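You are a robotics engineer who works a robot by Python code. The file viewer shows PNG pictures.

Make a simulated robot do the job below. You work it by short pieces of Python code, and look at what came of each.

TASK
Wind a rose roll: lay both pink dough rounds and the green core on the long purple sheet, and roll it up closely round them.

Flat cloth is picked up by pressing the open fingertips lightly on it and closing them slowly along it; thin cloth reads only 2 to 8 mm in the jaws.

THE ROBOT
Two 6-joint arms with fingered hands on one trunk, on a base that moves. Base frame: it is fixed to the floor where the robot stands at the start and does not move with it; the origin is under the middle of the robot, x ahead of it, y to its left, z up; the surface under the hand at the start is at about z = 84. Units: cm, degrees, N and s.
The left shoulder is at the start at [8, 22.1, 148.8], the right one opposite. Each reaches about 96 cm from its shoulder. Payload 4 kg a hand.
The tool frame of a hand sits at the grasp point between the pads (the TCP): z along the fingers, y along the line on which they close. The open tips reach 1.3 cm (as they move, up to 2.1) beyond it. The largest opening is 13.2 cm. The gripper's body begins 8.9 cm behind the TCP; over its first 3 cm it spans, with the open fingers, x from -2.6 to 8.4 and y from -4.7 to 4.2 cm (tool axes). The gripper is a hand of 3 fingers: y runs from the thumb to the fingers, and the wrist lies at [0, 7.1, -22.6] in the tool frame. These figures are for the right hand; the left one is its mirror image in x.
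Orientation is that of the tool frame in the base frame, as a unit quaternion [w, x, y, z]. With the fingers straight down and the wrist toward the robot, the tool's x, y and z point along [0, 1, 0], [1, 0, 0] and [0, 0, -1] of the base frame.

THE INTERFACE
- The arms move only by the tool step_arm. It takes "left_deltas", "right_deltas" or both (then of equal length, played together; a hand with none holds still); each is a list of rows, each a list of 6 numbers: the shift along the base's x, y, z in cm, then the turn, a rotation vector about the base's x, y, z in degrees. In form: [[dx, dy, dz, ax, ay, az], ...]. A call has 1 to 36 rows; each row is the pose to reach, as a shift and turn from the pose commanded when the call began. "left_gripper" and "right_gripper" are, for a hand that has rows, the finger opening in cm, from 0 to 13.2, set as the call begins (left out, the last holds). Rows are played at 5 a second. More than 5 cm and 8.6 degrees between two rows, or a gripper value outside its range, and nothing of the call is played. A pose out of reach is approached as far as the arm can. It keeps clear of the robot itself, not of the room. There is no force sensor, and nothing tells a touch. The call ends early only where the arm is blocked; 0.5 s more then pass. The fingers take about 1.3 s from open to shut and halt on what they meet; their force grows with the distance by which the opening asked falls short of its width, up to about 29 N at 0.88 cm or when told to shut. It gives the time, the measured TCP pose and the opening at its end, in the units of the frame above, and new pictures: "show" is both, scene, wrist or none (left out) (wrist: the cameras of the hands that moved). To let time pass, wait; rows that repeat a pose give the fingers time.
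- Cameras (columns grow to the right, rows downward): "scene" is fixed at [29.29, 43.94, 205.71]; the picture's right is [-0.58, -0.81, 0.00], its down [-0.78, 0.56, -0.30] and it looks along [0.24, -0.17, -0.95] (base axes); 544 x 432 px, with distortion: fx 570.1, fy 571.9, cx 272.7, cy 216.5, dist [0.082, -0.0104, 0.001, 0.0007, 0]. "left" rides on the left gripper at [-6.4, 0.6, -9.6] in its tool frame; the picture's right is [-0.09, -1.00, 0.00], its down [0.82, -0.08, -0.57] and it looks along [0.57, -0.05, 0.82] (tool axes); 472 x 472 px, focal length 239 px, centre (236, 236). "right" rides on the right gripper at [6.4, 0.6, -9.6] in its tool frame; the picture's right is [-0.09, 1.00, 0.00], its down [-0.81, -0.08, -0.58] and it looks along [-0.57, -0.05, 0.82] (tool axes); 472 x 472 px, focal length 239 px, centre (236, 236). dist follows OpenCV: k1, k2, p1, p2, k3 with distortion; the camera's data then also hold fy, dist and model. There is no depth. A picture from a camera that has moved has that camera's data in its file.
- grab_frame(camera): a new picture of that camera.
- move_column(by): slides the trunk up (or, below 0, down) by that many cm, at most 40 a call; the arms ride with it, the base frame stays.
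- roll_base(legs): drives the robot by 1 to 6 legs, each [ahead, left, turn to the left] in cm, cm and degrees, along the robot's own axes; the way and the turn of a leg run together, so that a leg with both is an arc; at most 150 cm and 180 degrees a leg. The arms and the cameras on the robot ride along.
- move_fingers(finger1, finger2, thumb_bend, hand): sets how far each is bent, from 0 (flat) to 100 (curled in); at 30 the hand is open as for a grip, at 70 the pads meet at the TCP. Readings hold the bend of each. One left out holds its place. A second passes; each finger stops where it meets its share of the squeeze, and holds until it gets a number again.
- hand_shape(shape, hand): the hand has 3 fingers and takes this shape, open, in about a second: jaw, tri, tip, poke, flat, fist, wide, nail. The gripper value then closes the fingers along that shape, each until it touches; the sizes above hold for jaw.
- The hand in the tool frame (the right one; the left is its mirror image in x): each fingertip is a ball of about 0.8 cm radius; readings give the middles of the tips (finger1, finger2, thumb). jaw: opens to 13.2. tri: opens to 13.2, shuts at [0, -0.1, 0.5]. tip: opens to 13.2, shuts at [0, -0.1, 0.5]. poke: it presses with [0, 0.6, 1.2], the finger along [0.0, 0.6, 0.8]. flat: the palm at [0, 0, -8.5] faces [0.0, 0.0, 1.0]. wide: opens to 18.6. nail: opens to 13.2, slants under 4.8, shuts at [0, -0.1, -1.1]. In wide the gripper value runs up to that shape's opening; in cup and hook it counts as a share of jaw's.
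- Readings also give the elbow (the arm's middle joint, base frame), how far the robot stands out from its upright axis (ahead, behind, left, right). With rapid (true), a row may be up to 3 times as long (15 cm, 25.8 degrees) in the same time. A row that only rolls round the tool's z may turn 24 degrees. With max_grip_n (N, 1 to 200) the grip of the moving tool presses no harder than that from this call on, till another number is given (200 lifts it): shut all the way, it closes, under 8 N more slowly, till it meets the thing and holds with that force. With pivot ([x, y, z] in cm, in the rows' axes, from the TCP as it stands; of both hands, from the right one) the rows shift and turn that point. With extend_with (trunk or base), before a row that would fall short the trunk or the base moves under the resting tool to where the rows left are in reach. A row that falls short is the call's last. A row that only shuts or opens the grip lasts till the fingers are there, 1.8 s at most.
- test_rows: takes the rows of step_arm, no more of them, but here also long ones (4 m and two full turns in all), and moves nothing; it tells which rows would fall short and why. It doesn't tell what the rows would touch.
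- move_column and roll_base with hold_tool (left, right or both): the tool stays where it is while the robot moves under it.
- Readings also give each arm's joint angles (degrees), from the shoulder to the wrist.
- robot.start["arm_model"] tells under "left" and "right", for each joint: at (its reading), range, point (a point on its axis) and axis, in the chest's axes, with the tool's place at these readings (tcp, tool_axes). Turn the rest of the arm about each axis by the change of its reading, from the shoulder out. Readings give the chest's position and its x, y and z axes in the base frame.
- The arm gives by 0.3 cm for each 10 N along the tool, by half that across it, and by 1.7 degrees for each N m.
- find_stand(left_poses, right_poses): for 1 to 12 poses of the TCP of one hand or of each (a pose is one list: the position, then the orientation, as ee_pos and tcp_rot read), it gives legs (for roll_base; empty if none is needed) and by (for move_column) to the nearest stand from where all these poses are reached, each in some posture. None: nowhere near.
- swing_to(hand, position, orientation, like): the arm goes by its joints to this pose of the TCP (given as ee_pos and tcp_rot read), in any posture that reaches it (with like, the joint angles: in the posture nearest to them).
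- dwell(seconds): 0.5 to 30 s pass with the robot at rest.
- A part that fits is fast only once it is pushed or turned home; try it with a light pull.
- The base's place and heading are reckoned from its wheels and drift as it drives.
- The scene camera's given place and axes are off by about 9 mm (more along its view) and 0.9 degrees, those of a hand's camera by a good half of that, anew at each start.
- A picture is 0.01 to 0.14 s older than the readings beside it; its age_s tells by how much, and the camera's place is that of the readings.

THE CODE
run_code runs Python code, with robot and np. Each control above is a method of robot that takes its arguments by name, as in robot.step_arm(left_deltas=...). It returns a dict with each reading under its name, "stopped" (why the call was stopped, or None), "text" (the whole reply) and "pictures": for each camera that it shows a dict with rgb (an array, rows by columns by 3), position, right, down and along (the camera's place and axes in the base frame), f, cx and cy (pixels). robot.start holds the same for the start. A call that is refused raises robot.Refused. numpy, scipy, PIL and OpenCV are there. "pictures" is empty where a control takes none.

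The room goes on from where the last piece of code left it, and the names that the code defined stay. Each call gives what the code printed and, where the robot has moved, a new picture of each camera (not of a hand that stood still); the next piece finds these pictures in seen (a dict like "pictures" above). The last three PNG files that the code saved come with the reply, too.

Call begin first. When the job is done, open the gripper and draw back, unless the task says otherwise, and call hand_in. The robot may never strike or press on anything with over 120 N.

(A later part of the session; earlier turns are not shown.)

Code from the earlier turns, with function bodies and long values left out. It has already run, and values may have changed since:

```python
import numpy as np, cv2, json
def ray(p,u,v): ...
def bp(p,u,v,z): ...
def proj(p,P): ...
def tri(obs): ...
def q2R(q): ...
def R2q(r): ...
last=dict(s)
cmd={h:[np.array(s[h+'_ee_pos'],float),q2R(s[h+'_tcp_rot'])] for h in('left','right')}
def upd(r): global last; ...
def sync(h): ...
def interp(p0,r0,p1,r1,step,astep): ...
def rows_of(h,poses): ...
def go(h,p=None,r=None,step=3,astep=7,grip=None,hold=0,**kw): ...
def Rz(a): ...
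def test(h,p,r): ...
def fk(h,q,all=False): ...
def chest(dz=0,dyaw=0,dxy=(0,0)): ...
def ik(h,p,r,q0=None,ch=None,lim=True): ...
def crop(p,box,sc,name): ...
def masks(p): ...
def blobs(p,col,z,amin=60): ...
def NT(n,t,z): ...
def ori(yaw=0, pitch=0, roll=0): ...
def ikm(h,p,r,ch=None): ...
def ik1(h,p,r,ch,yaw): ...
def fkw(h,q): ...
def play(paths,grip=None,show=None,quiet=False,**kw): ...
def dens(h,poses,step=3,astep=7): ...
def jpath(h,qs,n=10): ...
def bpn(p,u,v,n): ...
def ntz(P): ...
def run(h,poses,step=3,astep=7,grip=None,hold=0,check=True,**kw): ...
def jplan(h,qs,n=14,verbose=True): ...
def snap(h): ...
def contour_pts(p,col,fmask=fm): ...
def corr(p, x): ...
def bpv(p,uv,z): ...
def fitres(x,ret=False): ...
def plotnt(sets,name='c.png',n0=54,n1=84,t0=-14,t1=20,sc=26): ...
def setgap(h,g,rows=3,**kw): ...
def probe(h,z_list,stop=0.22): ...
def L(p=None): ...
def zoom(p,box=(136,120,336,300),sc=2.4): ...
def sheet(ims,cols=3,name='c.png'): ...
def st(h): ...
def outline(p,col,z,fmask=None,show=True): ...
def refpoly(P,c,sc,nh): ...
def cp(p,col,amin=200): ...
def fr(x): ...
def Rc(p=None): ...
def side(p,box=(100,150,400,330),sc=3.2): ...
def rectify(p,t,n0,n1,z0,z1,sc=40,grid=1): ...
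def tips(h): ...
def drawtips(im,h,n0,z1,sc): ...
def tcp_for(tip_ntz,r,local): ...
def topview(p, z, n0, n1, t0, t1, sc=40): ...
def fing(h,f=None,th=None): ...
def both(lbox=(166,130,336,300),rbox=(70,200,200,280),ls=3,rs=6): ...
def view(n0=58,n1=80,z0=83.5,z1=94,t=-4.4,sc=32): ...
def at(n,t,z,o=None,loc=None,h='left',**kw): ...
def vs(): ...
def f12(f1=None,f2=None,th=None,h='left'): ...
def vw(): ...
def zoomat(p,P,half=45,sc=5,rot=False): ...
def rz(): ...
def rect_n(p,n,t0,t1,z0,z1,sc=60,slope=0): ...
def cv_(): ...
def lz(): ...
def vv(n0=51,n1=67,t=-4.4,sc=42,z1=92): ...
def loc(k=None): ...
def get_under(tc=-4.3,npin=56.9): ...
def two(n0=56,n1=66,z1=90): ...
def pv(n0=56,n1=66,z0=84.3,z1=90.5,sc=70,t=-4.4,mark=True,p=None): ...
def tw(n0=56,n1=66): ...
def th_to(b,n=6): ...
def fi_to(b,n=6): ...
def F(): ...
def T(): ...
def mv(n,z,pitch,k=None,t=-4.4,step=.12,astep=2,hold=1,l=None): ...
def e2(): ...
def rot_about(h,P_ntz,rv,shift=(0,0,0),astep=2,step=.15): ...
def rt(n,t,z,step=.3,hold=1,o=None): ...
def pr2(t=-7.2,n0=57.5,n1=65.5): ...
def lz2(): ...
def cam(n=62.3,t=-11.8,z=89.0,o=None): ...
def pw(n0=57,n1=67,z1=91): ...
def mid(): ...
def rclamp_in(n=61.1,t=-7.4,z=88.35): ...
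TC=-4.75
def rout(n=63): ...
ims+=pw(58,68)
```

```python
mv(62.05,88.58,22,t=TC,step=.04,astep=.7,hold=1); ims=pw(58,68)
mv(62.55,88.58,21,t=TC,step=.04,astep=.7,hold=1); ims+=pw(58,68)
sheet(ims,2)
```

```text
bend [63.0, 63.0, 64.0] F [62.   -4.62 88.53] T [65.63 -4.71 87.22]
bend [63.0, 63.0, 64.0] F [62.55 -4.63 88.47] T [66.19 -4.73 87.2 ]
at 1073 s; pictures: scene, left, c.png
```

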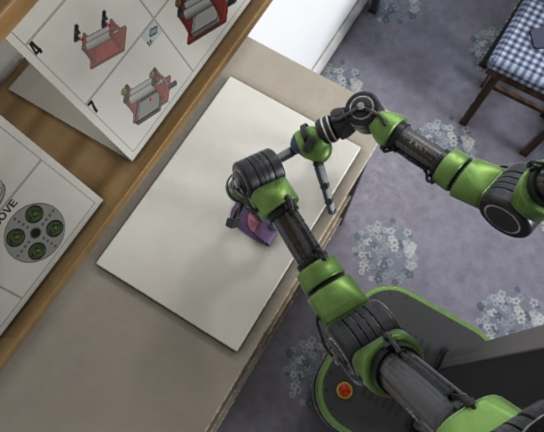

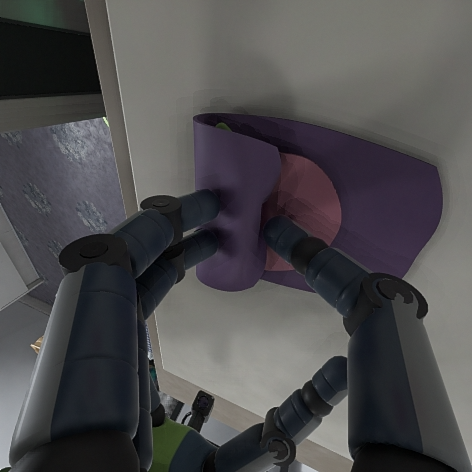

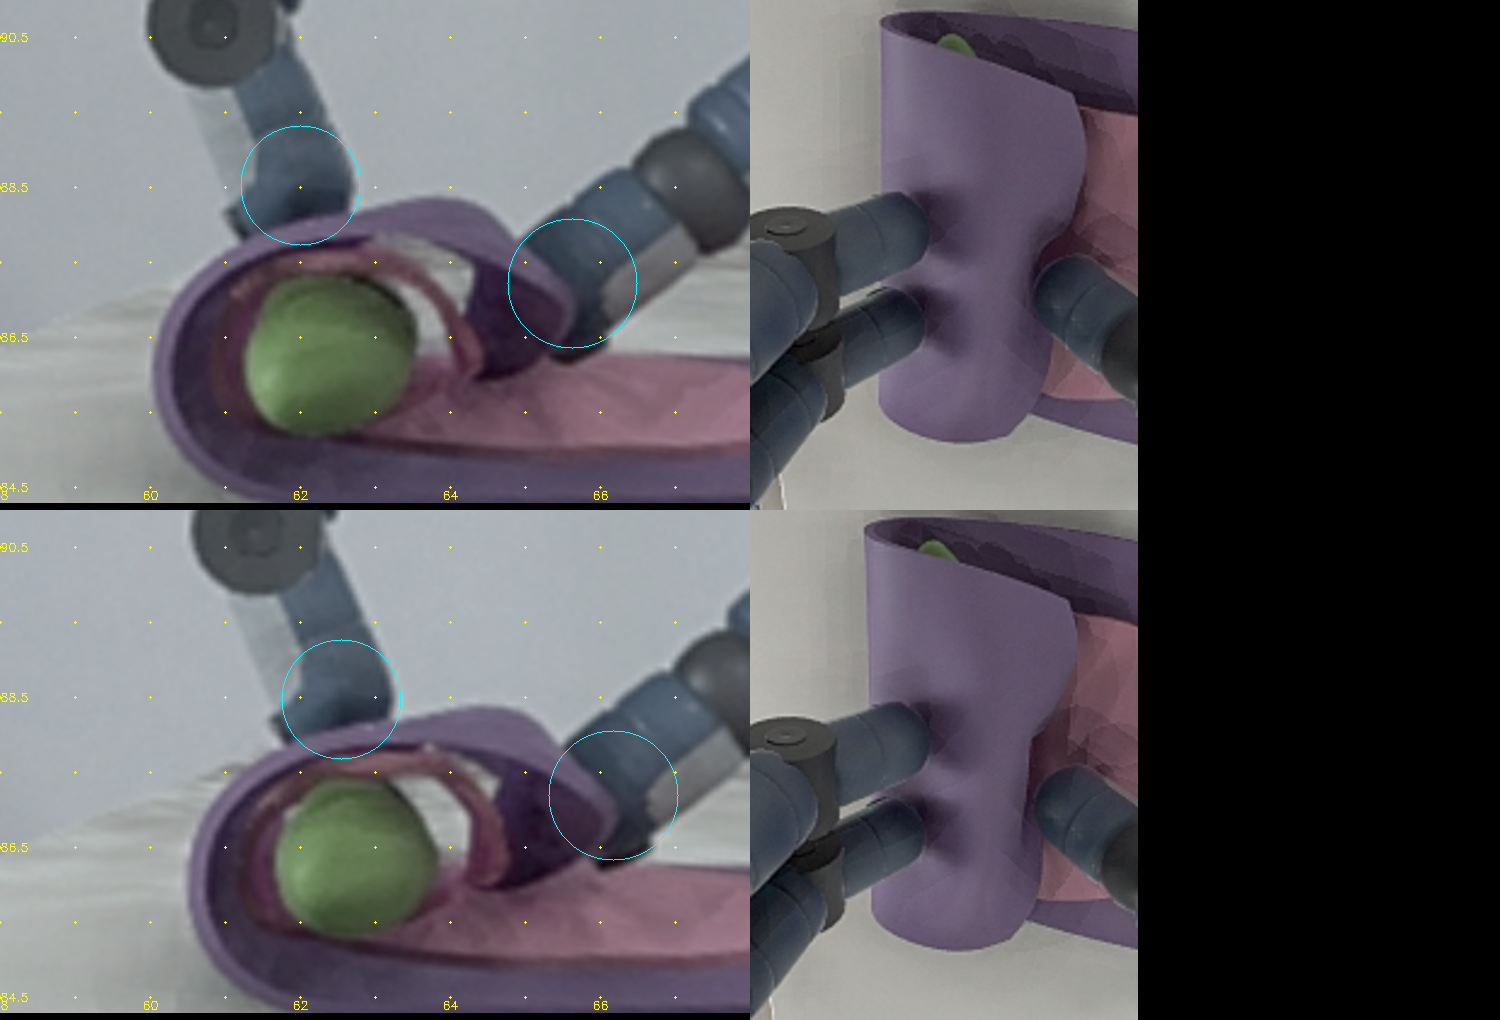

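```python
mv(63.15,88.62,19,t=TC,step=.04,astep=.7,hold=1); ims=pw(59,69)
mv(63.8,88.62,17,t=TC,step=.04,astep=.7,hold=1); ims+=pw(59,69)
sheet(ims,2)
```

```text
bend [63.0, 63.0, 64.0] F [63.11 -4.64 88.44] T [66.8  -4.73 87.33]
bend [63.0, 63.0, 64.0] F [63.72 -4.63 88.41] T [67.44 -4.72 87.4 ]
at 1080 s; pictures: scene, left, c.png
```

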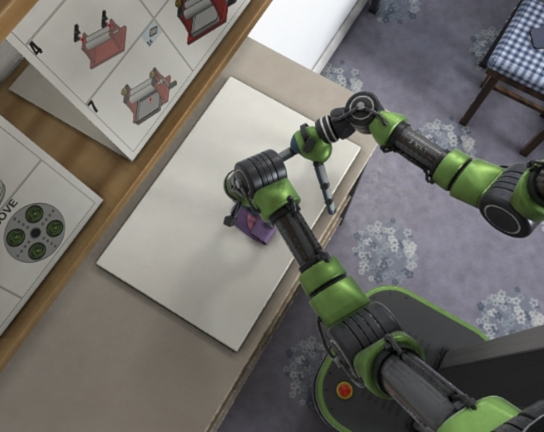

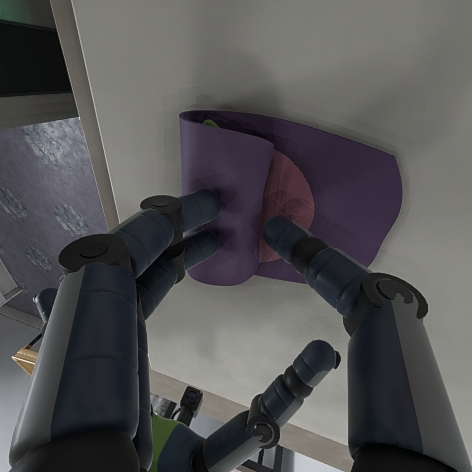

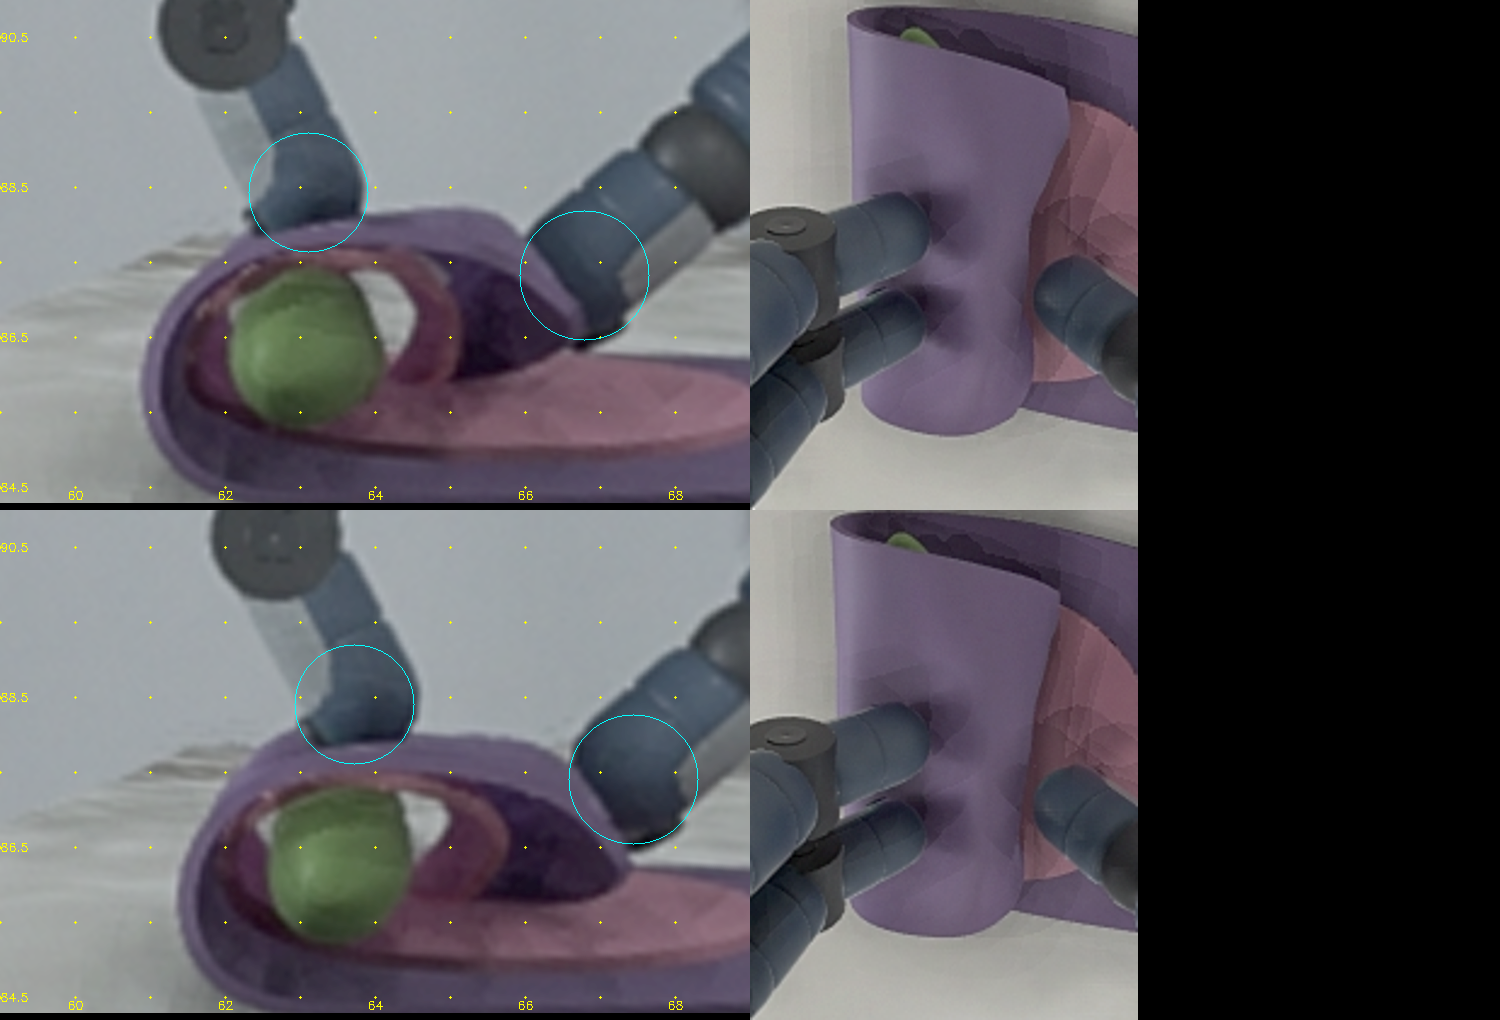

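```python
mv(63.75,88.62,24,t=TC,step=.04,astep=1,hold=0); th_to(66,1); ims=pw(59,69)
mv(63.25,88.62,25,t=TC,step=.04,astep=.7,hold=1); ims+=pw(59,69)
sheet(ims,2)
```

```text
bend [63.0, 63.0, 64.0] F [63.76 -4.61 88.56] T [67.34 -4.71 87.12]
[63.0, 63.0, 66.0] [[-1.22, 1.99, 0.63], [1.17, 1.95, 0.6], [-0.02, -1.65, 0.44]] [63.81 -3.4  88.56 63.84 -5.79 88.58 67.2  -4.63 87.25]
bend [63.0, 63.0, 66.0] F [63.36 -4.71 88.55] T [66.71 -4.74 87.19]
at 1086 s; pictures: scene, left, c.png
```

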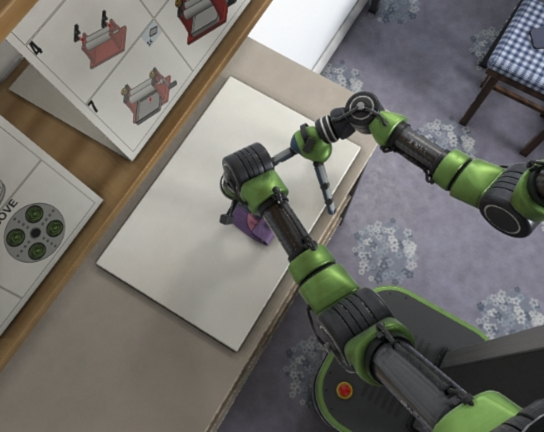

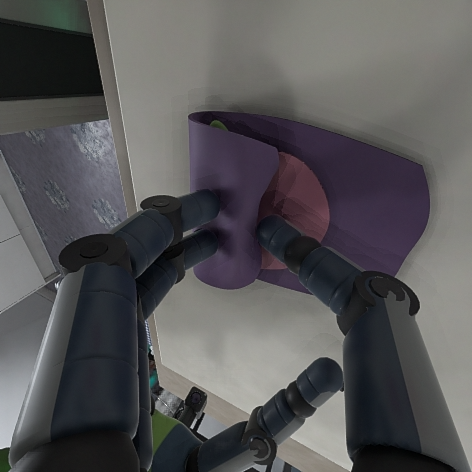

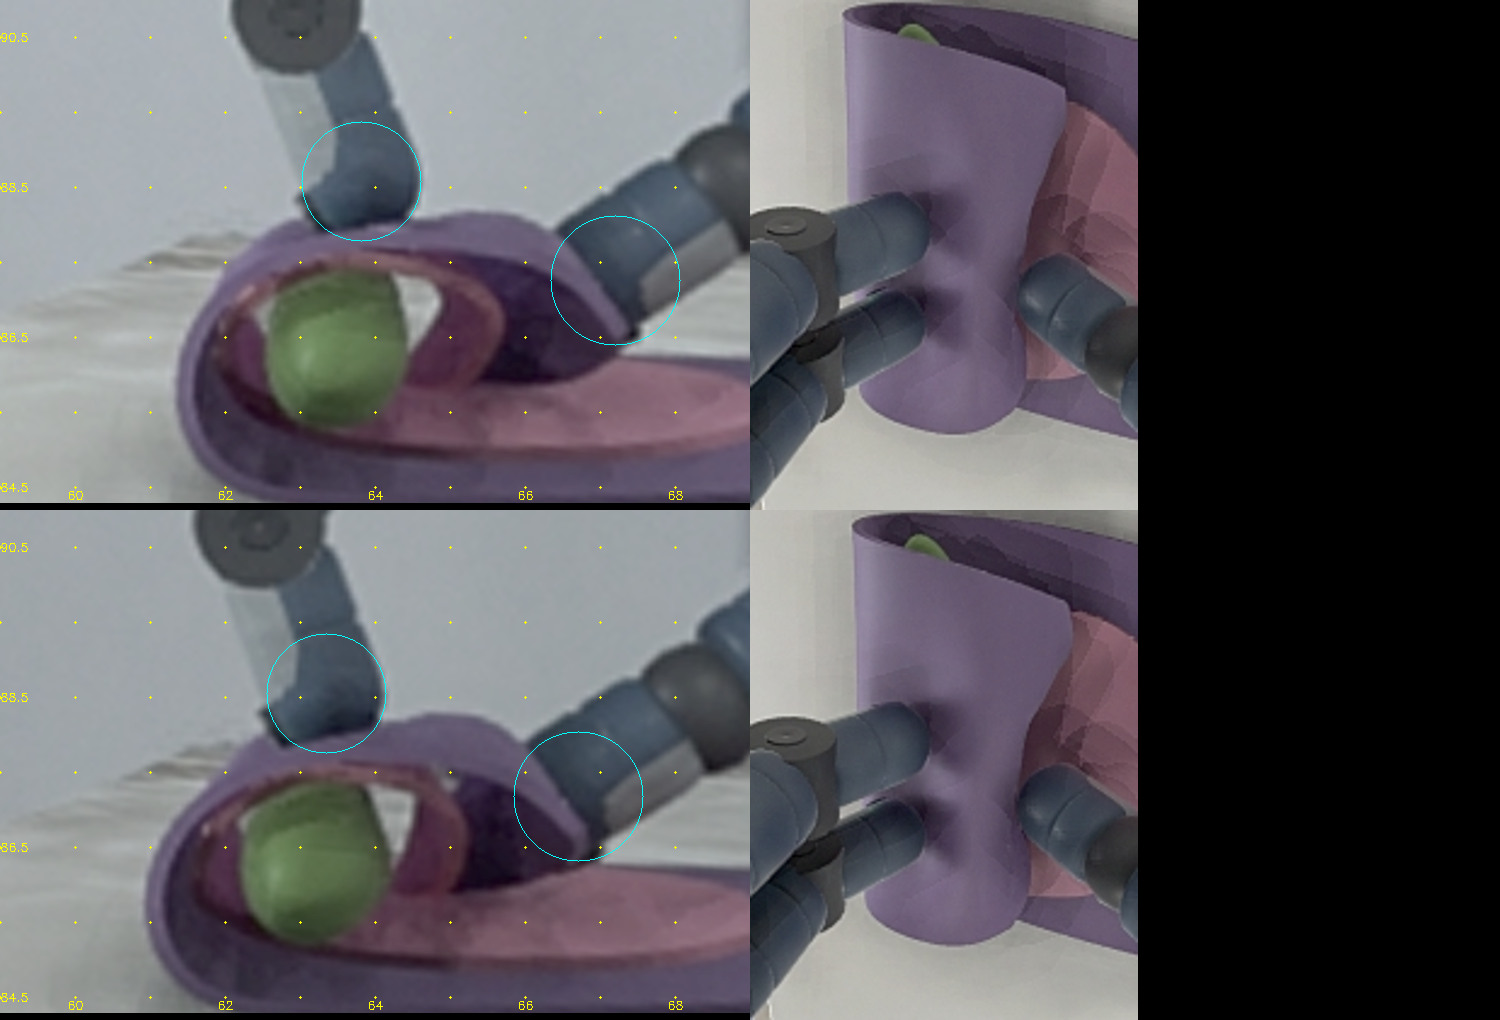

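```python
mv(63.45,88.6,33,t=TC,step=.04,astep=1,hold=0); th_to(68,1); ims=pw(59,69)
th_to(70,1); mv(63.4,88.6,36,t=TC,step=.04,astep=1,hold=1); ims+=pw(59,69)
sheet(ims,2)
```

```text
bend [63.0, 63.0, 66.0] F [63.67 -4.6  88.37] T [66.8  -4.64 86.54]
[63.0, 63.0, 68.0] [[-1.22, 1.99, 0.63], [1.17, 1.95, 0.6], [0.0, -1.37, 0.34]] [63.44 -3.42 88.54 63.48 -5.81 88.55 66.41 -4.66 86.96]
[63.0, 63.0, 70.0] [[-1.22, 1.99, 0.63], [1.17, 1.95, 0.6], [-0.06, -0.94, 0.45]] [63.44 -3.42 88.54 63.48 -5.81 88.55 65.99 -4.6  87.1 ]
bend [63.0, 63.0, 70.0] F [63.46 -4.65 88.32] T [65.91 -4.64 86.73]
at 1091 s; pictures: scene, left, c.png
```

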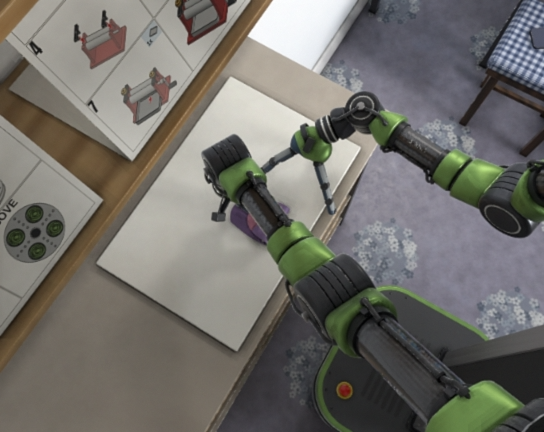

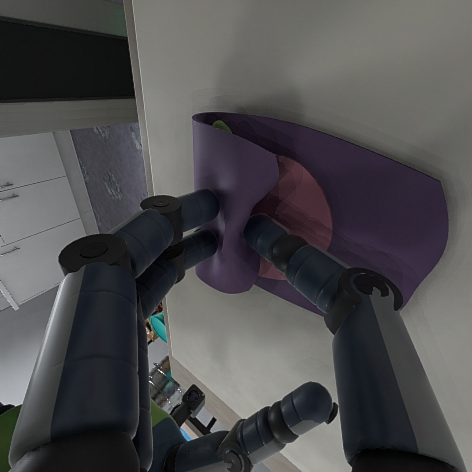

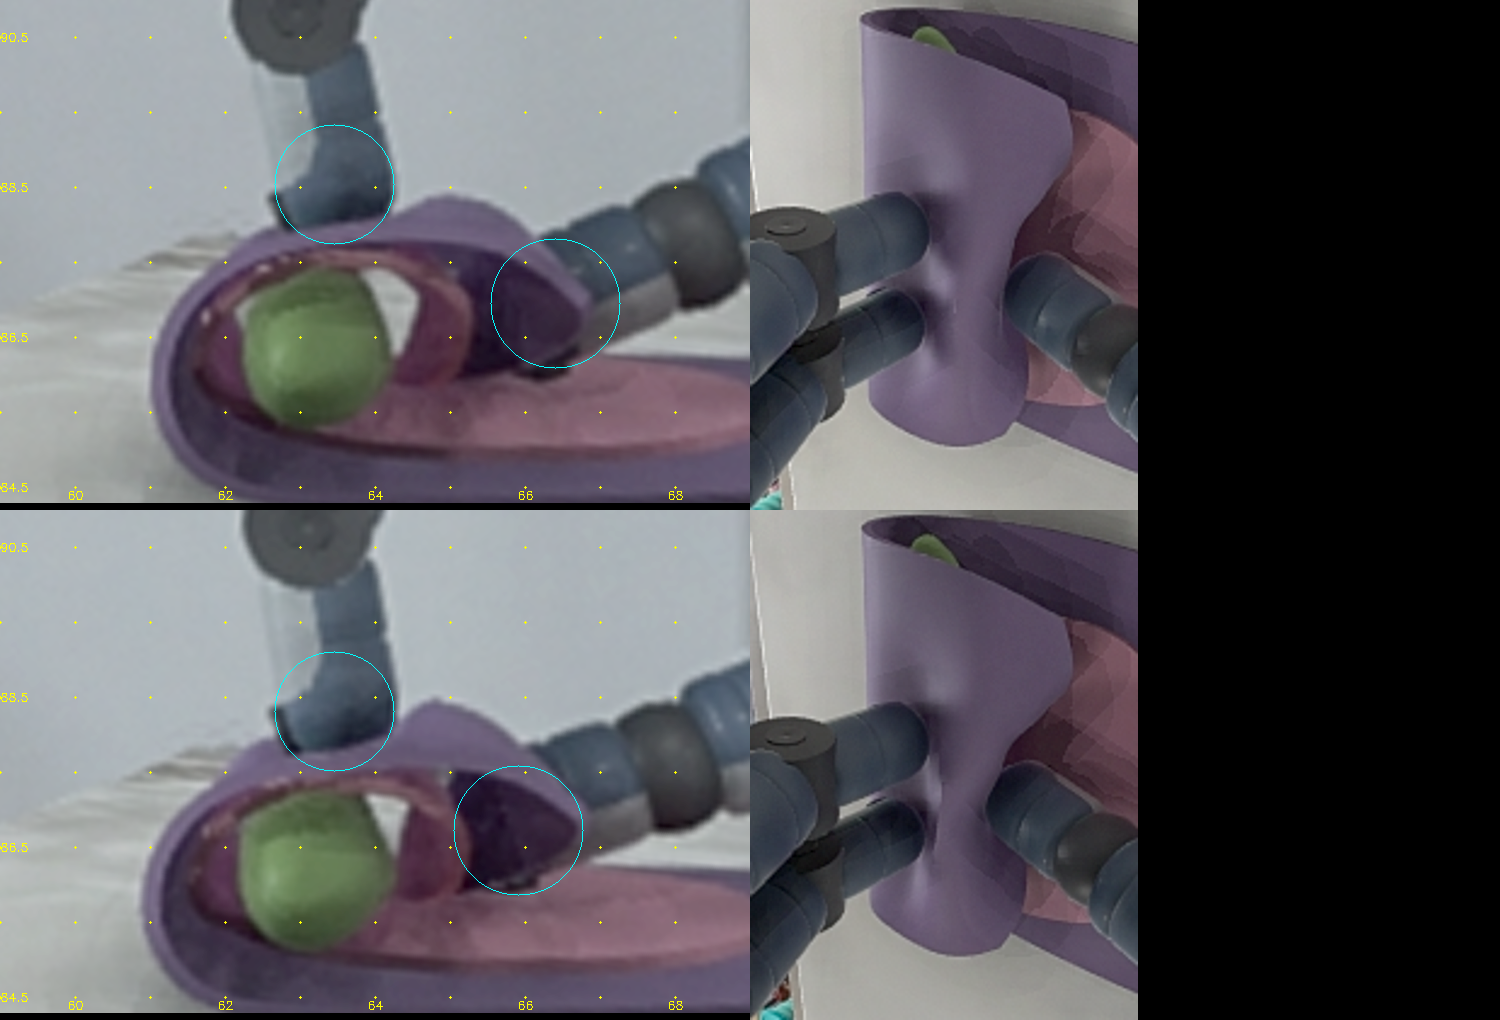

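```python
th_to(65,2); mv(63.7,88.62,24,t=TC,step=.04,astep=1,hold=1)
cam(65.6,-11.0,88.6)
def avg(name,k=5):
    ps=[snap(name) for i in range(k)]; p=dict(ps[-1]); p['rgb']=np.clip(np.mean([q['rgb'].astype(float) for q in ps],0),0,255).astype(np.uint8); return p
pr=Rc(avg('right',4))
im=rectify(pr,-4.7,61,68,84.8,88.8,150)
im=np.clip(255*(im/255.)**0.7,0,255).astype(np.uint8)
sheet([im],1)
```

```text
[63.0, 63.0, 66.0] [[-1.22, 1.99, 0.63], [1.17, 1.95, 0.6], [0.03, -1.39, 0.36]] [63.45 -3.39 88.46 63.49 -5.78 88.47 66.33 -4.67 86.69]
bend [63.0, 63.0, 66.0] F [63.65 -4.68 88.48] T [67.1  -4.8  87.16]
cam [ 65.09 -20.98  88.17] [ 55.3  -12.66  88.24  55.35 -11.56  90.31  73.71 -10.9   88.54]
at 1098 s; pictures: scene, right, left, c.png
```

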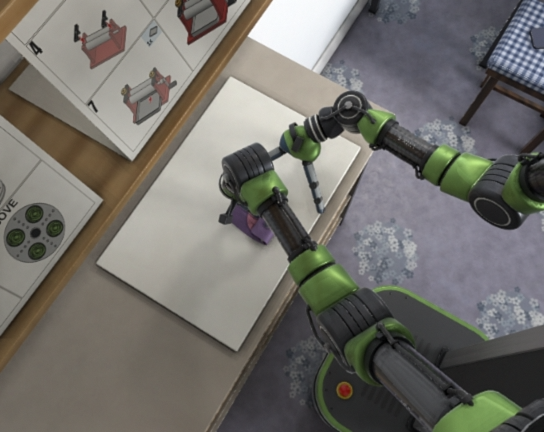

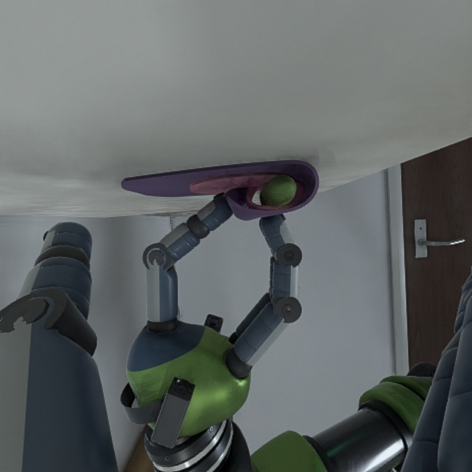

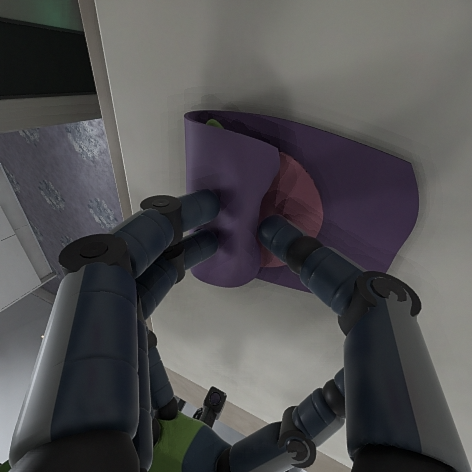

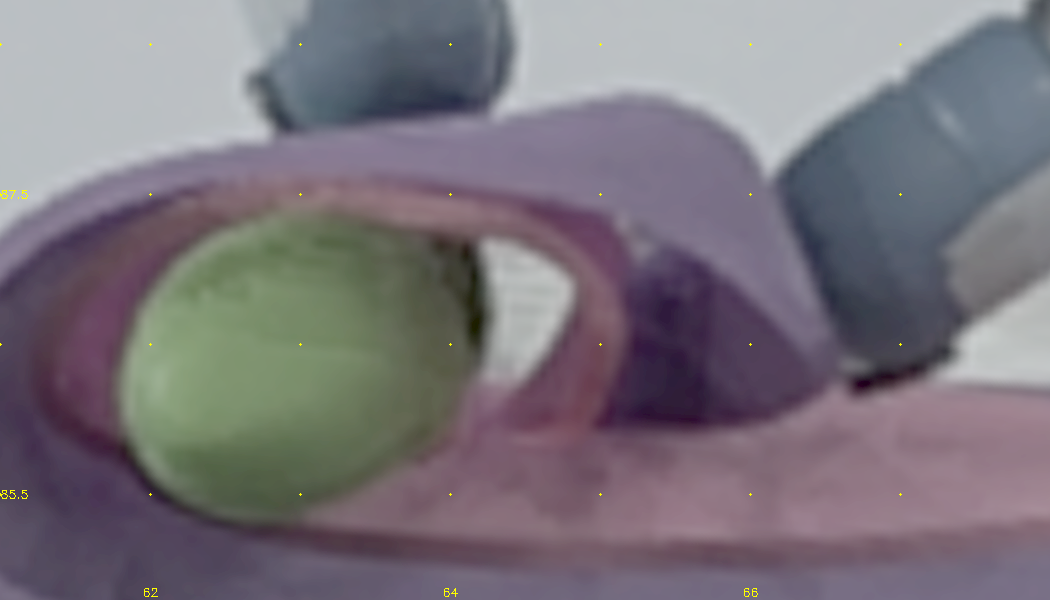

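```python
rclamp_in(63.2,-7.85,88.3)
ims=[pr2(-7.7,60,68),lz2()]
mv(63.9,88.95,12,t=TC,step=.08,astep=1.5,hold=1)
ims+=[pr2(-7.7,60,68),lz2()]
sheet(ims,2)
```

```text
right thumb [63.28 -9.04 89.86] f2 [52.18 -9.86 91.81]
right thumb [63.26 -7.85 89.24] f2 [52.16 -8.7  91.17]
right thumb [63.19 -7.84 88.43] f2 [52.09 -8.69 90.36]
bend [63.0, 63.0, 66.0] F [63.89 -4.69 88.91] T [67.55 -4.77 88.36]
at 1109 s; pictures: scene, right, left, c.png
```

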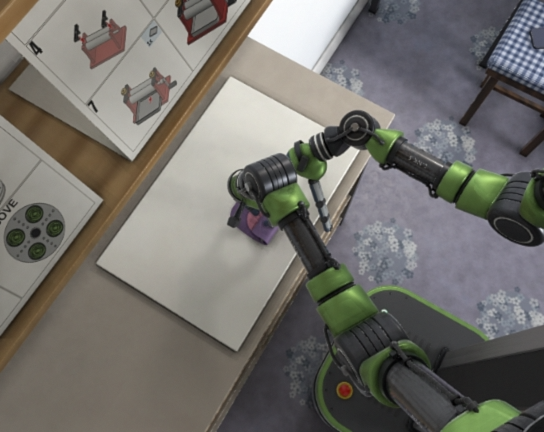

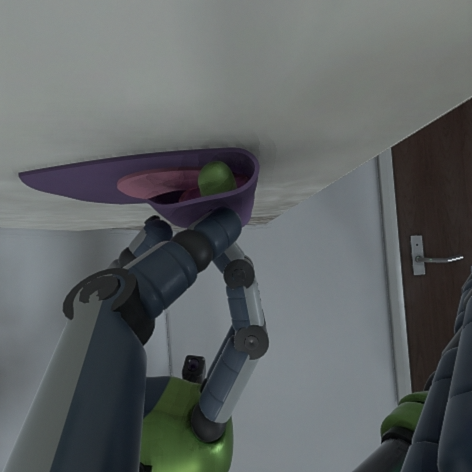

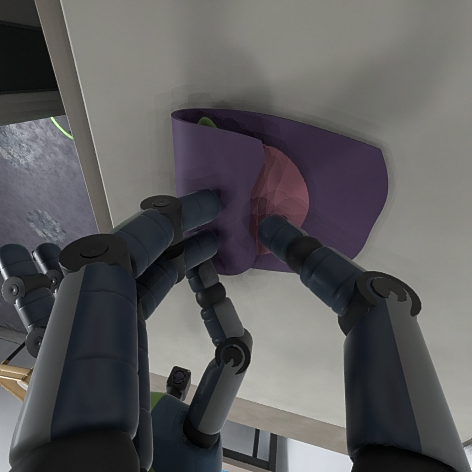

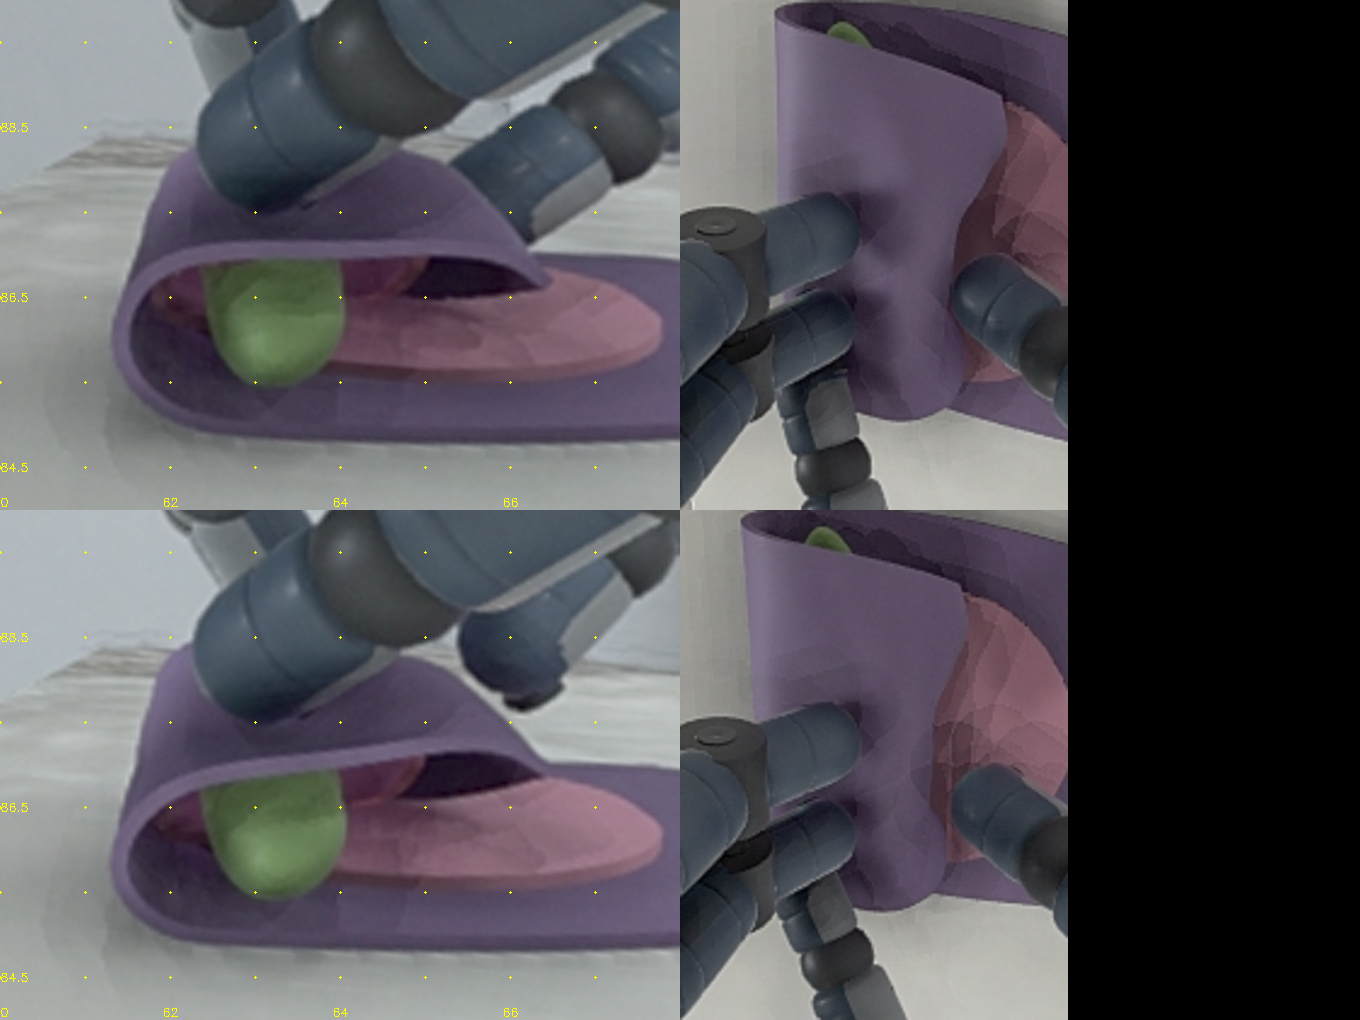

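```python
mv(65.0,89.35,3,t=TC,step=.15,astep=2,hold=0)
fi_to(52,3)
mv(64.9,89.3,3,t=TC,step=.2,astep=2,hold=0)
mv(65.0,88.45,3,t=TC,step=.06,hold=1); ims=[pr2(-6,60.5,68.5),zoom(L(),(116,100,296,320),2.3)]
mv(65.15,87.95,3,t=TC,step=.05,hold=1); ims+=[pr2(-6,60.5,68.5),zoom(L(),(116,100,296,320),2.3)]
sheet(ims,2)
```

```text
bend [63.0, 63.0, 66.0] F [65.07 -4.71 89.14] T [68.71 -4.76 89.17]
[52.0, 53.0, 66.0] [[-1.23, 3.64, 0.53], [1.17, 3.7, 0.51], [0.07, -1.71, 0.4]] [63.34 -3.42 89.31 63.27 -5.82 89.32 68.68 -4.76 89.17]
bend [52.0, 53.0, 66.0] F [64.8  -4.65 89.02] T [70.18 -4.79 88.88]
bend [52.0, 52.0, 66.0] F [65.   -4.68 88.17] T [70.38 -4.82 88.03]
bend [52.0, 52.0, 66.0] F [65.16 -4.68 87.83] T [70.54 -4.81 87.66]
at 1122 s; pictures: scene, left, c.png
```

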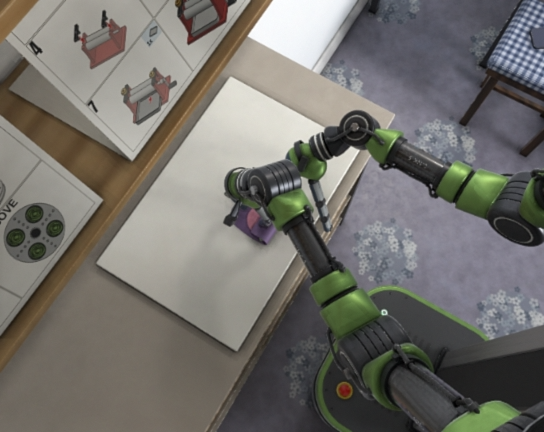

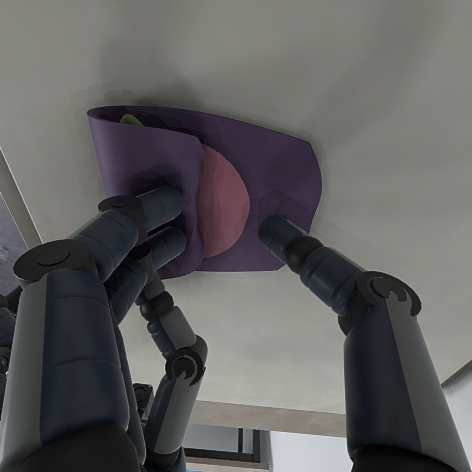

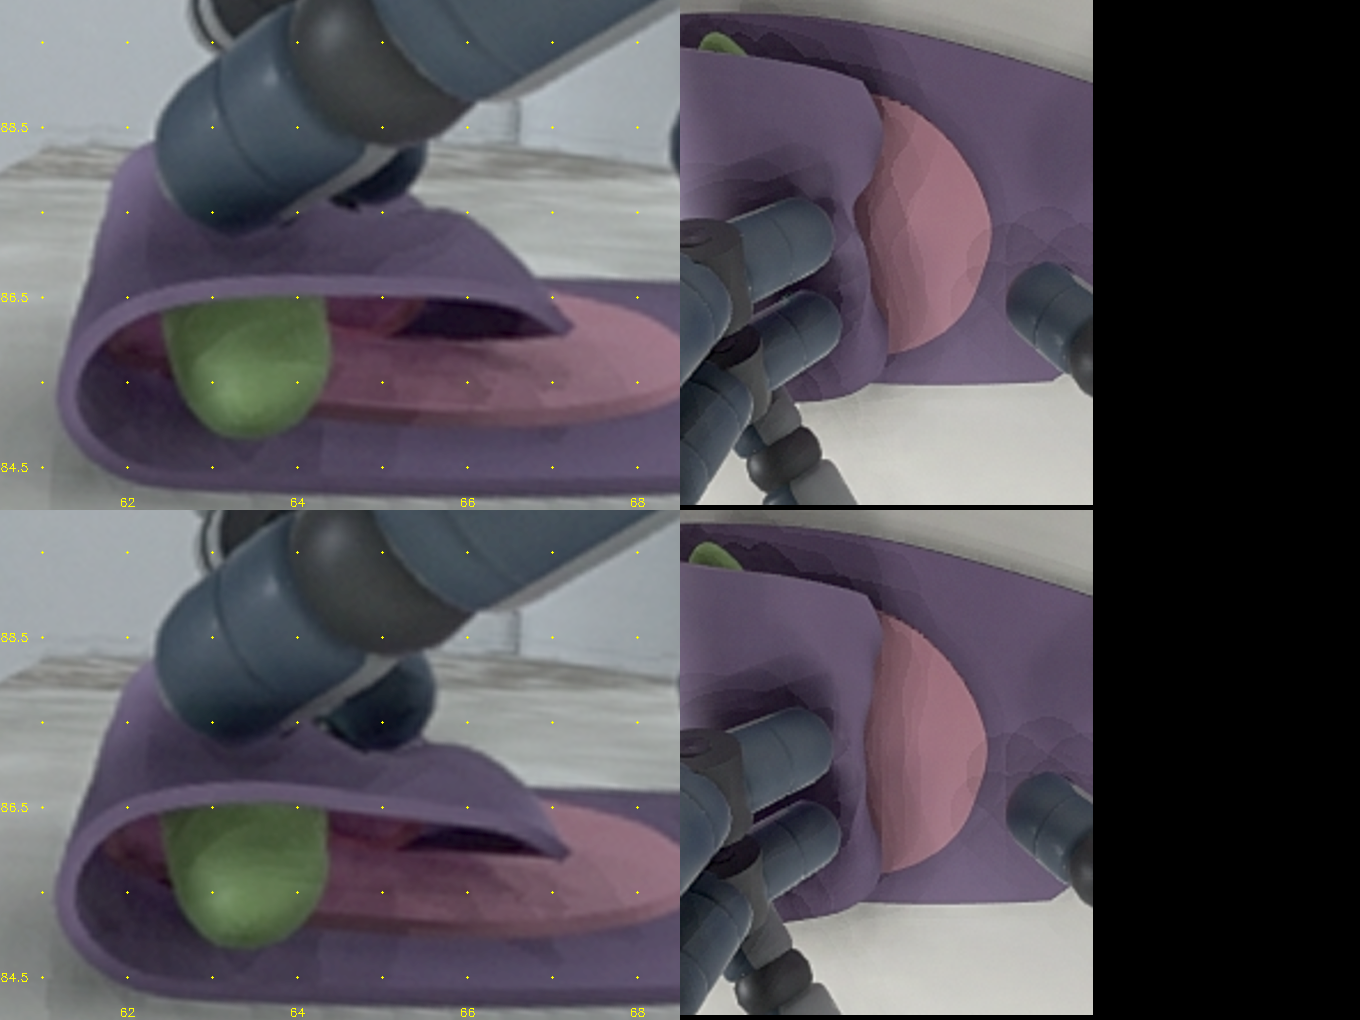

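```python
pl=L()
im=topview(pl,86.5,60,72,-11,2,50)
for c in tips('left'):
    cv2.circle(im,(int((c[0]-60)*50),int((2-c[1]-.6)*50)),int(.8*50),(0,255,255),1)
print(ntz(pl['position']))
sheet([im],1)
```

```text
[68.37  2.32 97.77]
at 1122 s; pictures: c.png
```

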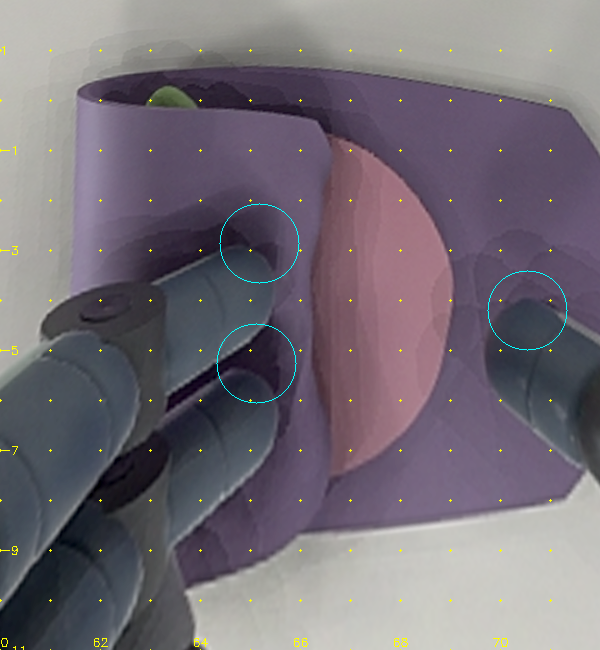

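```python
def pz(): return [pr2(-6,60.5,68.5),zoom(L(),(116,100,296,320),2.3)]
mv(65.25,88.4,3,t=TC,step=.08,hold=0); mv(65.6,88.3,3,t=TC,step=.08,hold=0)
mv(65.75,87.7,3,t=TC,step=.05,hold=1); ims=pz()
mv(65.8,87.35,3,t=TC,step=.04,hold=2); ims+=pz()
sheet(ims,2)
```

```text
bend [52.0, 52.0, 66.0] F [65.26 -4.71 88.18] T [70.64 -4.84 88.02]
bend [52.0, 52.0, 66.0] F [65.48 -4.67 87.99] T [70.93 -4.8  87.85]
bend [52.0, 52.0, 66.0] F [65.81 -4.53 87.65] T [71.26 -4.66 87.51]
bend [52.0, 52.0, 66.0] F [65.75 -4.53 87.28] T [71.2  -4.65 87.13]
at 1130 s; pictures: scene, left, c.png
```

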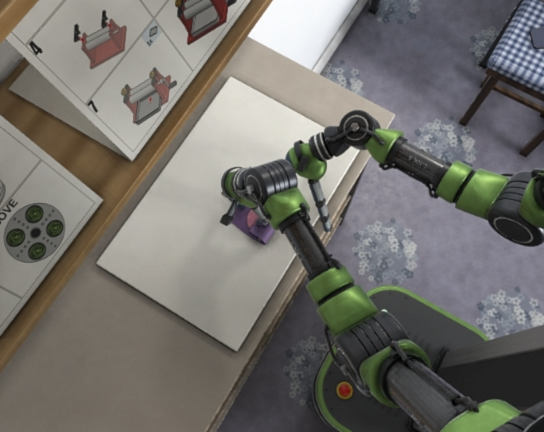

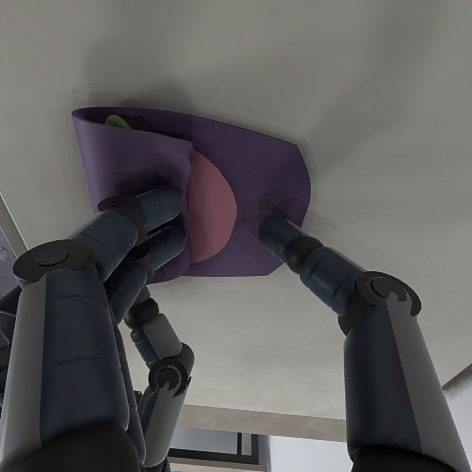

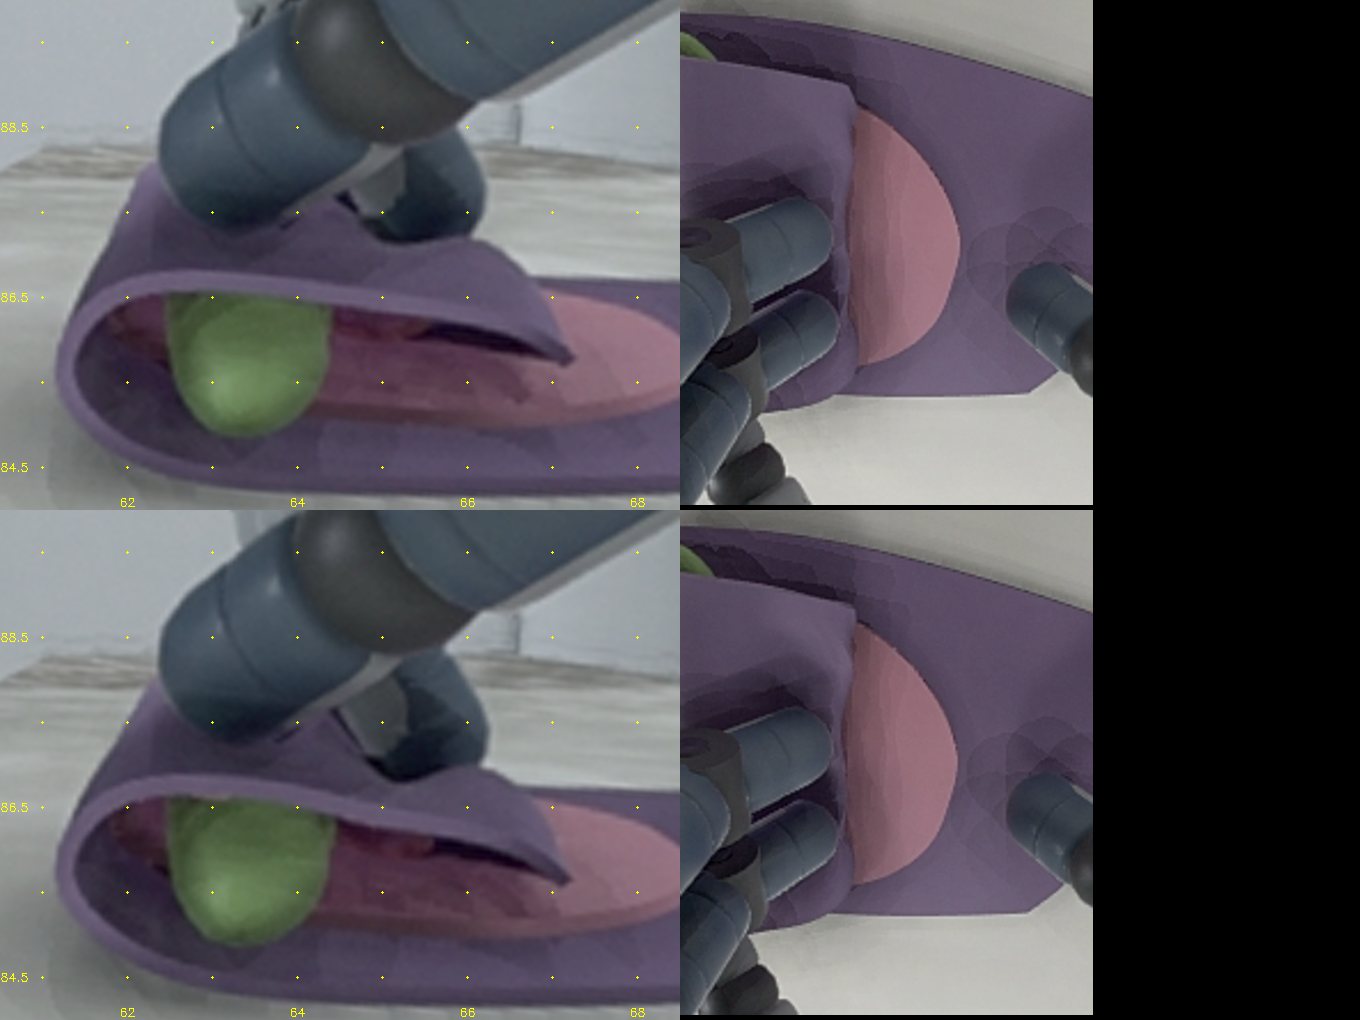

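```python
import inspect
print(F(),T())
print(last.keys())
print(cmd)
```

```text
[65.75 -4.53 87.28] [71.2  -4.65 87.13]
dict_keys(['stopped', 'text', 't', 'left_ee_pos', 'left_tcp_rot', 'left_finger_gap', 'left_shape', 'left_bend', 'left_fingertips', 'left_joint angles', 'left_elbow', 'right_ee_pos', 'right_tcp_rot', 'right_finger_gap', 'right_shape', 'right_bend', 'right_fingertips', 'right_joint angles', 'right_elbow', 'trunk travel left (down, up)', 'robot x, y, heading', 'stands out', 'chest position', 'chest axes', 'pictures', 'arm_model', "left joints allow a turn about the tool's z of", 'right hand out of reach, approached as far as the arm can', "right joints allow a turn about the tool's z of"])
{'left': [array([65.89, 22.81, 87.7 ]), Rotation.from_matrix(array([[ 0.39, -0.92, -0.05],
                            [-0.92, -0.39, -0.02],
                            [ 0.  ,  0.05, -1.  ]]))], 'right': [array([60.58, 16.88, 88.54]), Rotation.from_matrix(array([[ 0.23, -0.92, -0.32],
                            [-0.54, -0.39,  0.74],
                            [-0.81,  0.  , -0.59]]))]}
at 1130 s; pictures: none, as the robot has not moved
```

```python
import types
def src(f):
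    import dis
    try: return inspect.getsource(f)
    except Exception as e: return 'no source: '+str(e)
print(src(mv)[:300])
ims=[robot.grab_frame(camera=c)['pictures'][c]['rgb'] for c in ['scene','left','right']]
from PIL import Image
for c,im in zip(['scene','left','right'],ims):
    Image.fromarray(im).resize((im.shape[1]*2,im.shape[0]*2),Image.LANCZOS).save(f'{c}_x.png')
print(last['left_bend'],last['right_bend'])
```

```text
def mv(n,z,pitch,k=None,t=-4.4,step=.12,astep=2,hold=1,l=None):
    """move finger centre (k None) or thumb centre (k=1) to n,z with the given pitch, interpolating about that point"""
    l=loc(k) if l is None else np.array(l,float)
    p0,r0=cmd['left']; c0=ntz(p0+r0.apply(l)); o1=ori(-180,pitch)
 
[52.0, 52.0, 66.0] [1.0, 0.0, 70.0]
at 1130 s; pictures: scene_x.png, left_x.png, right_x.png
```

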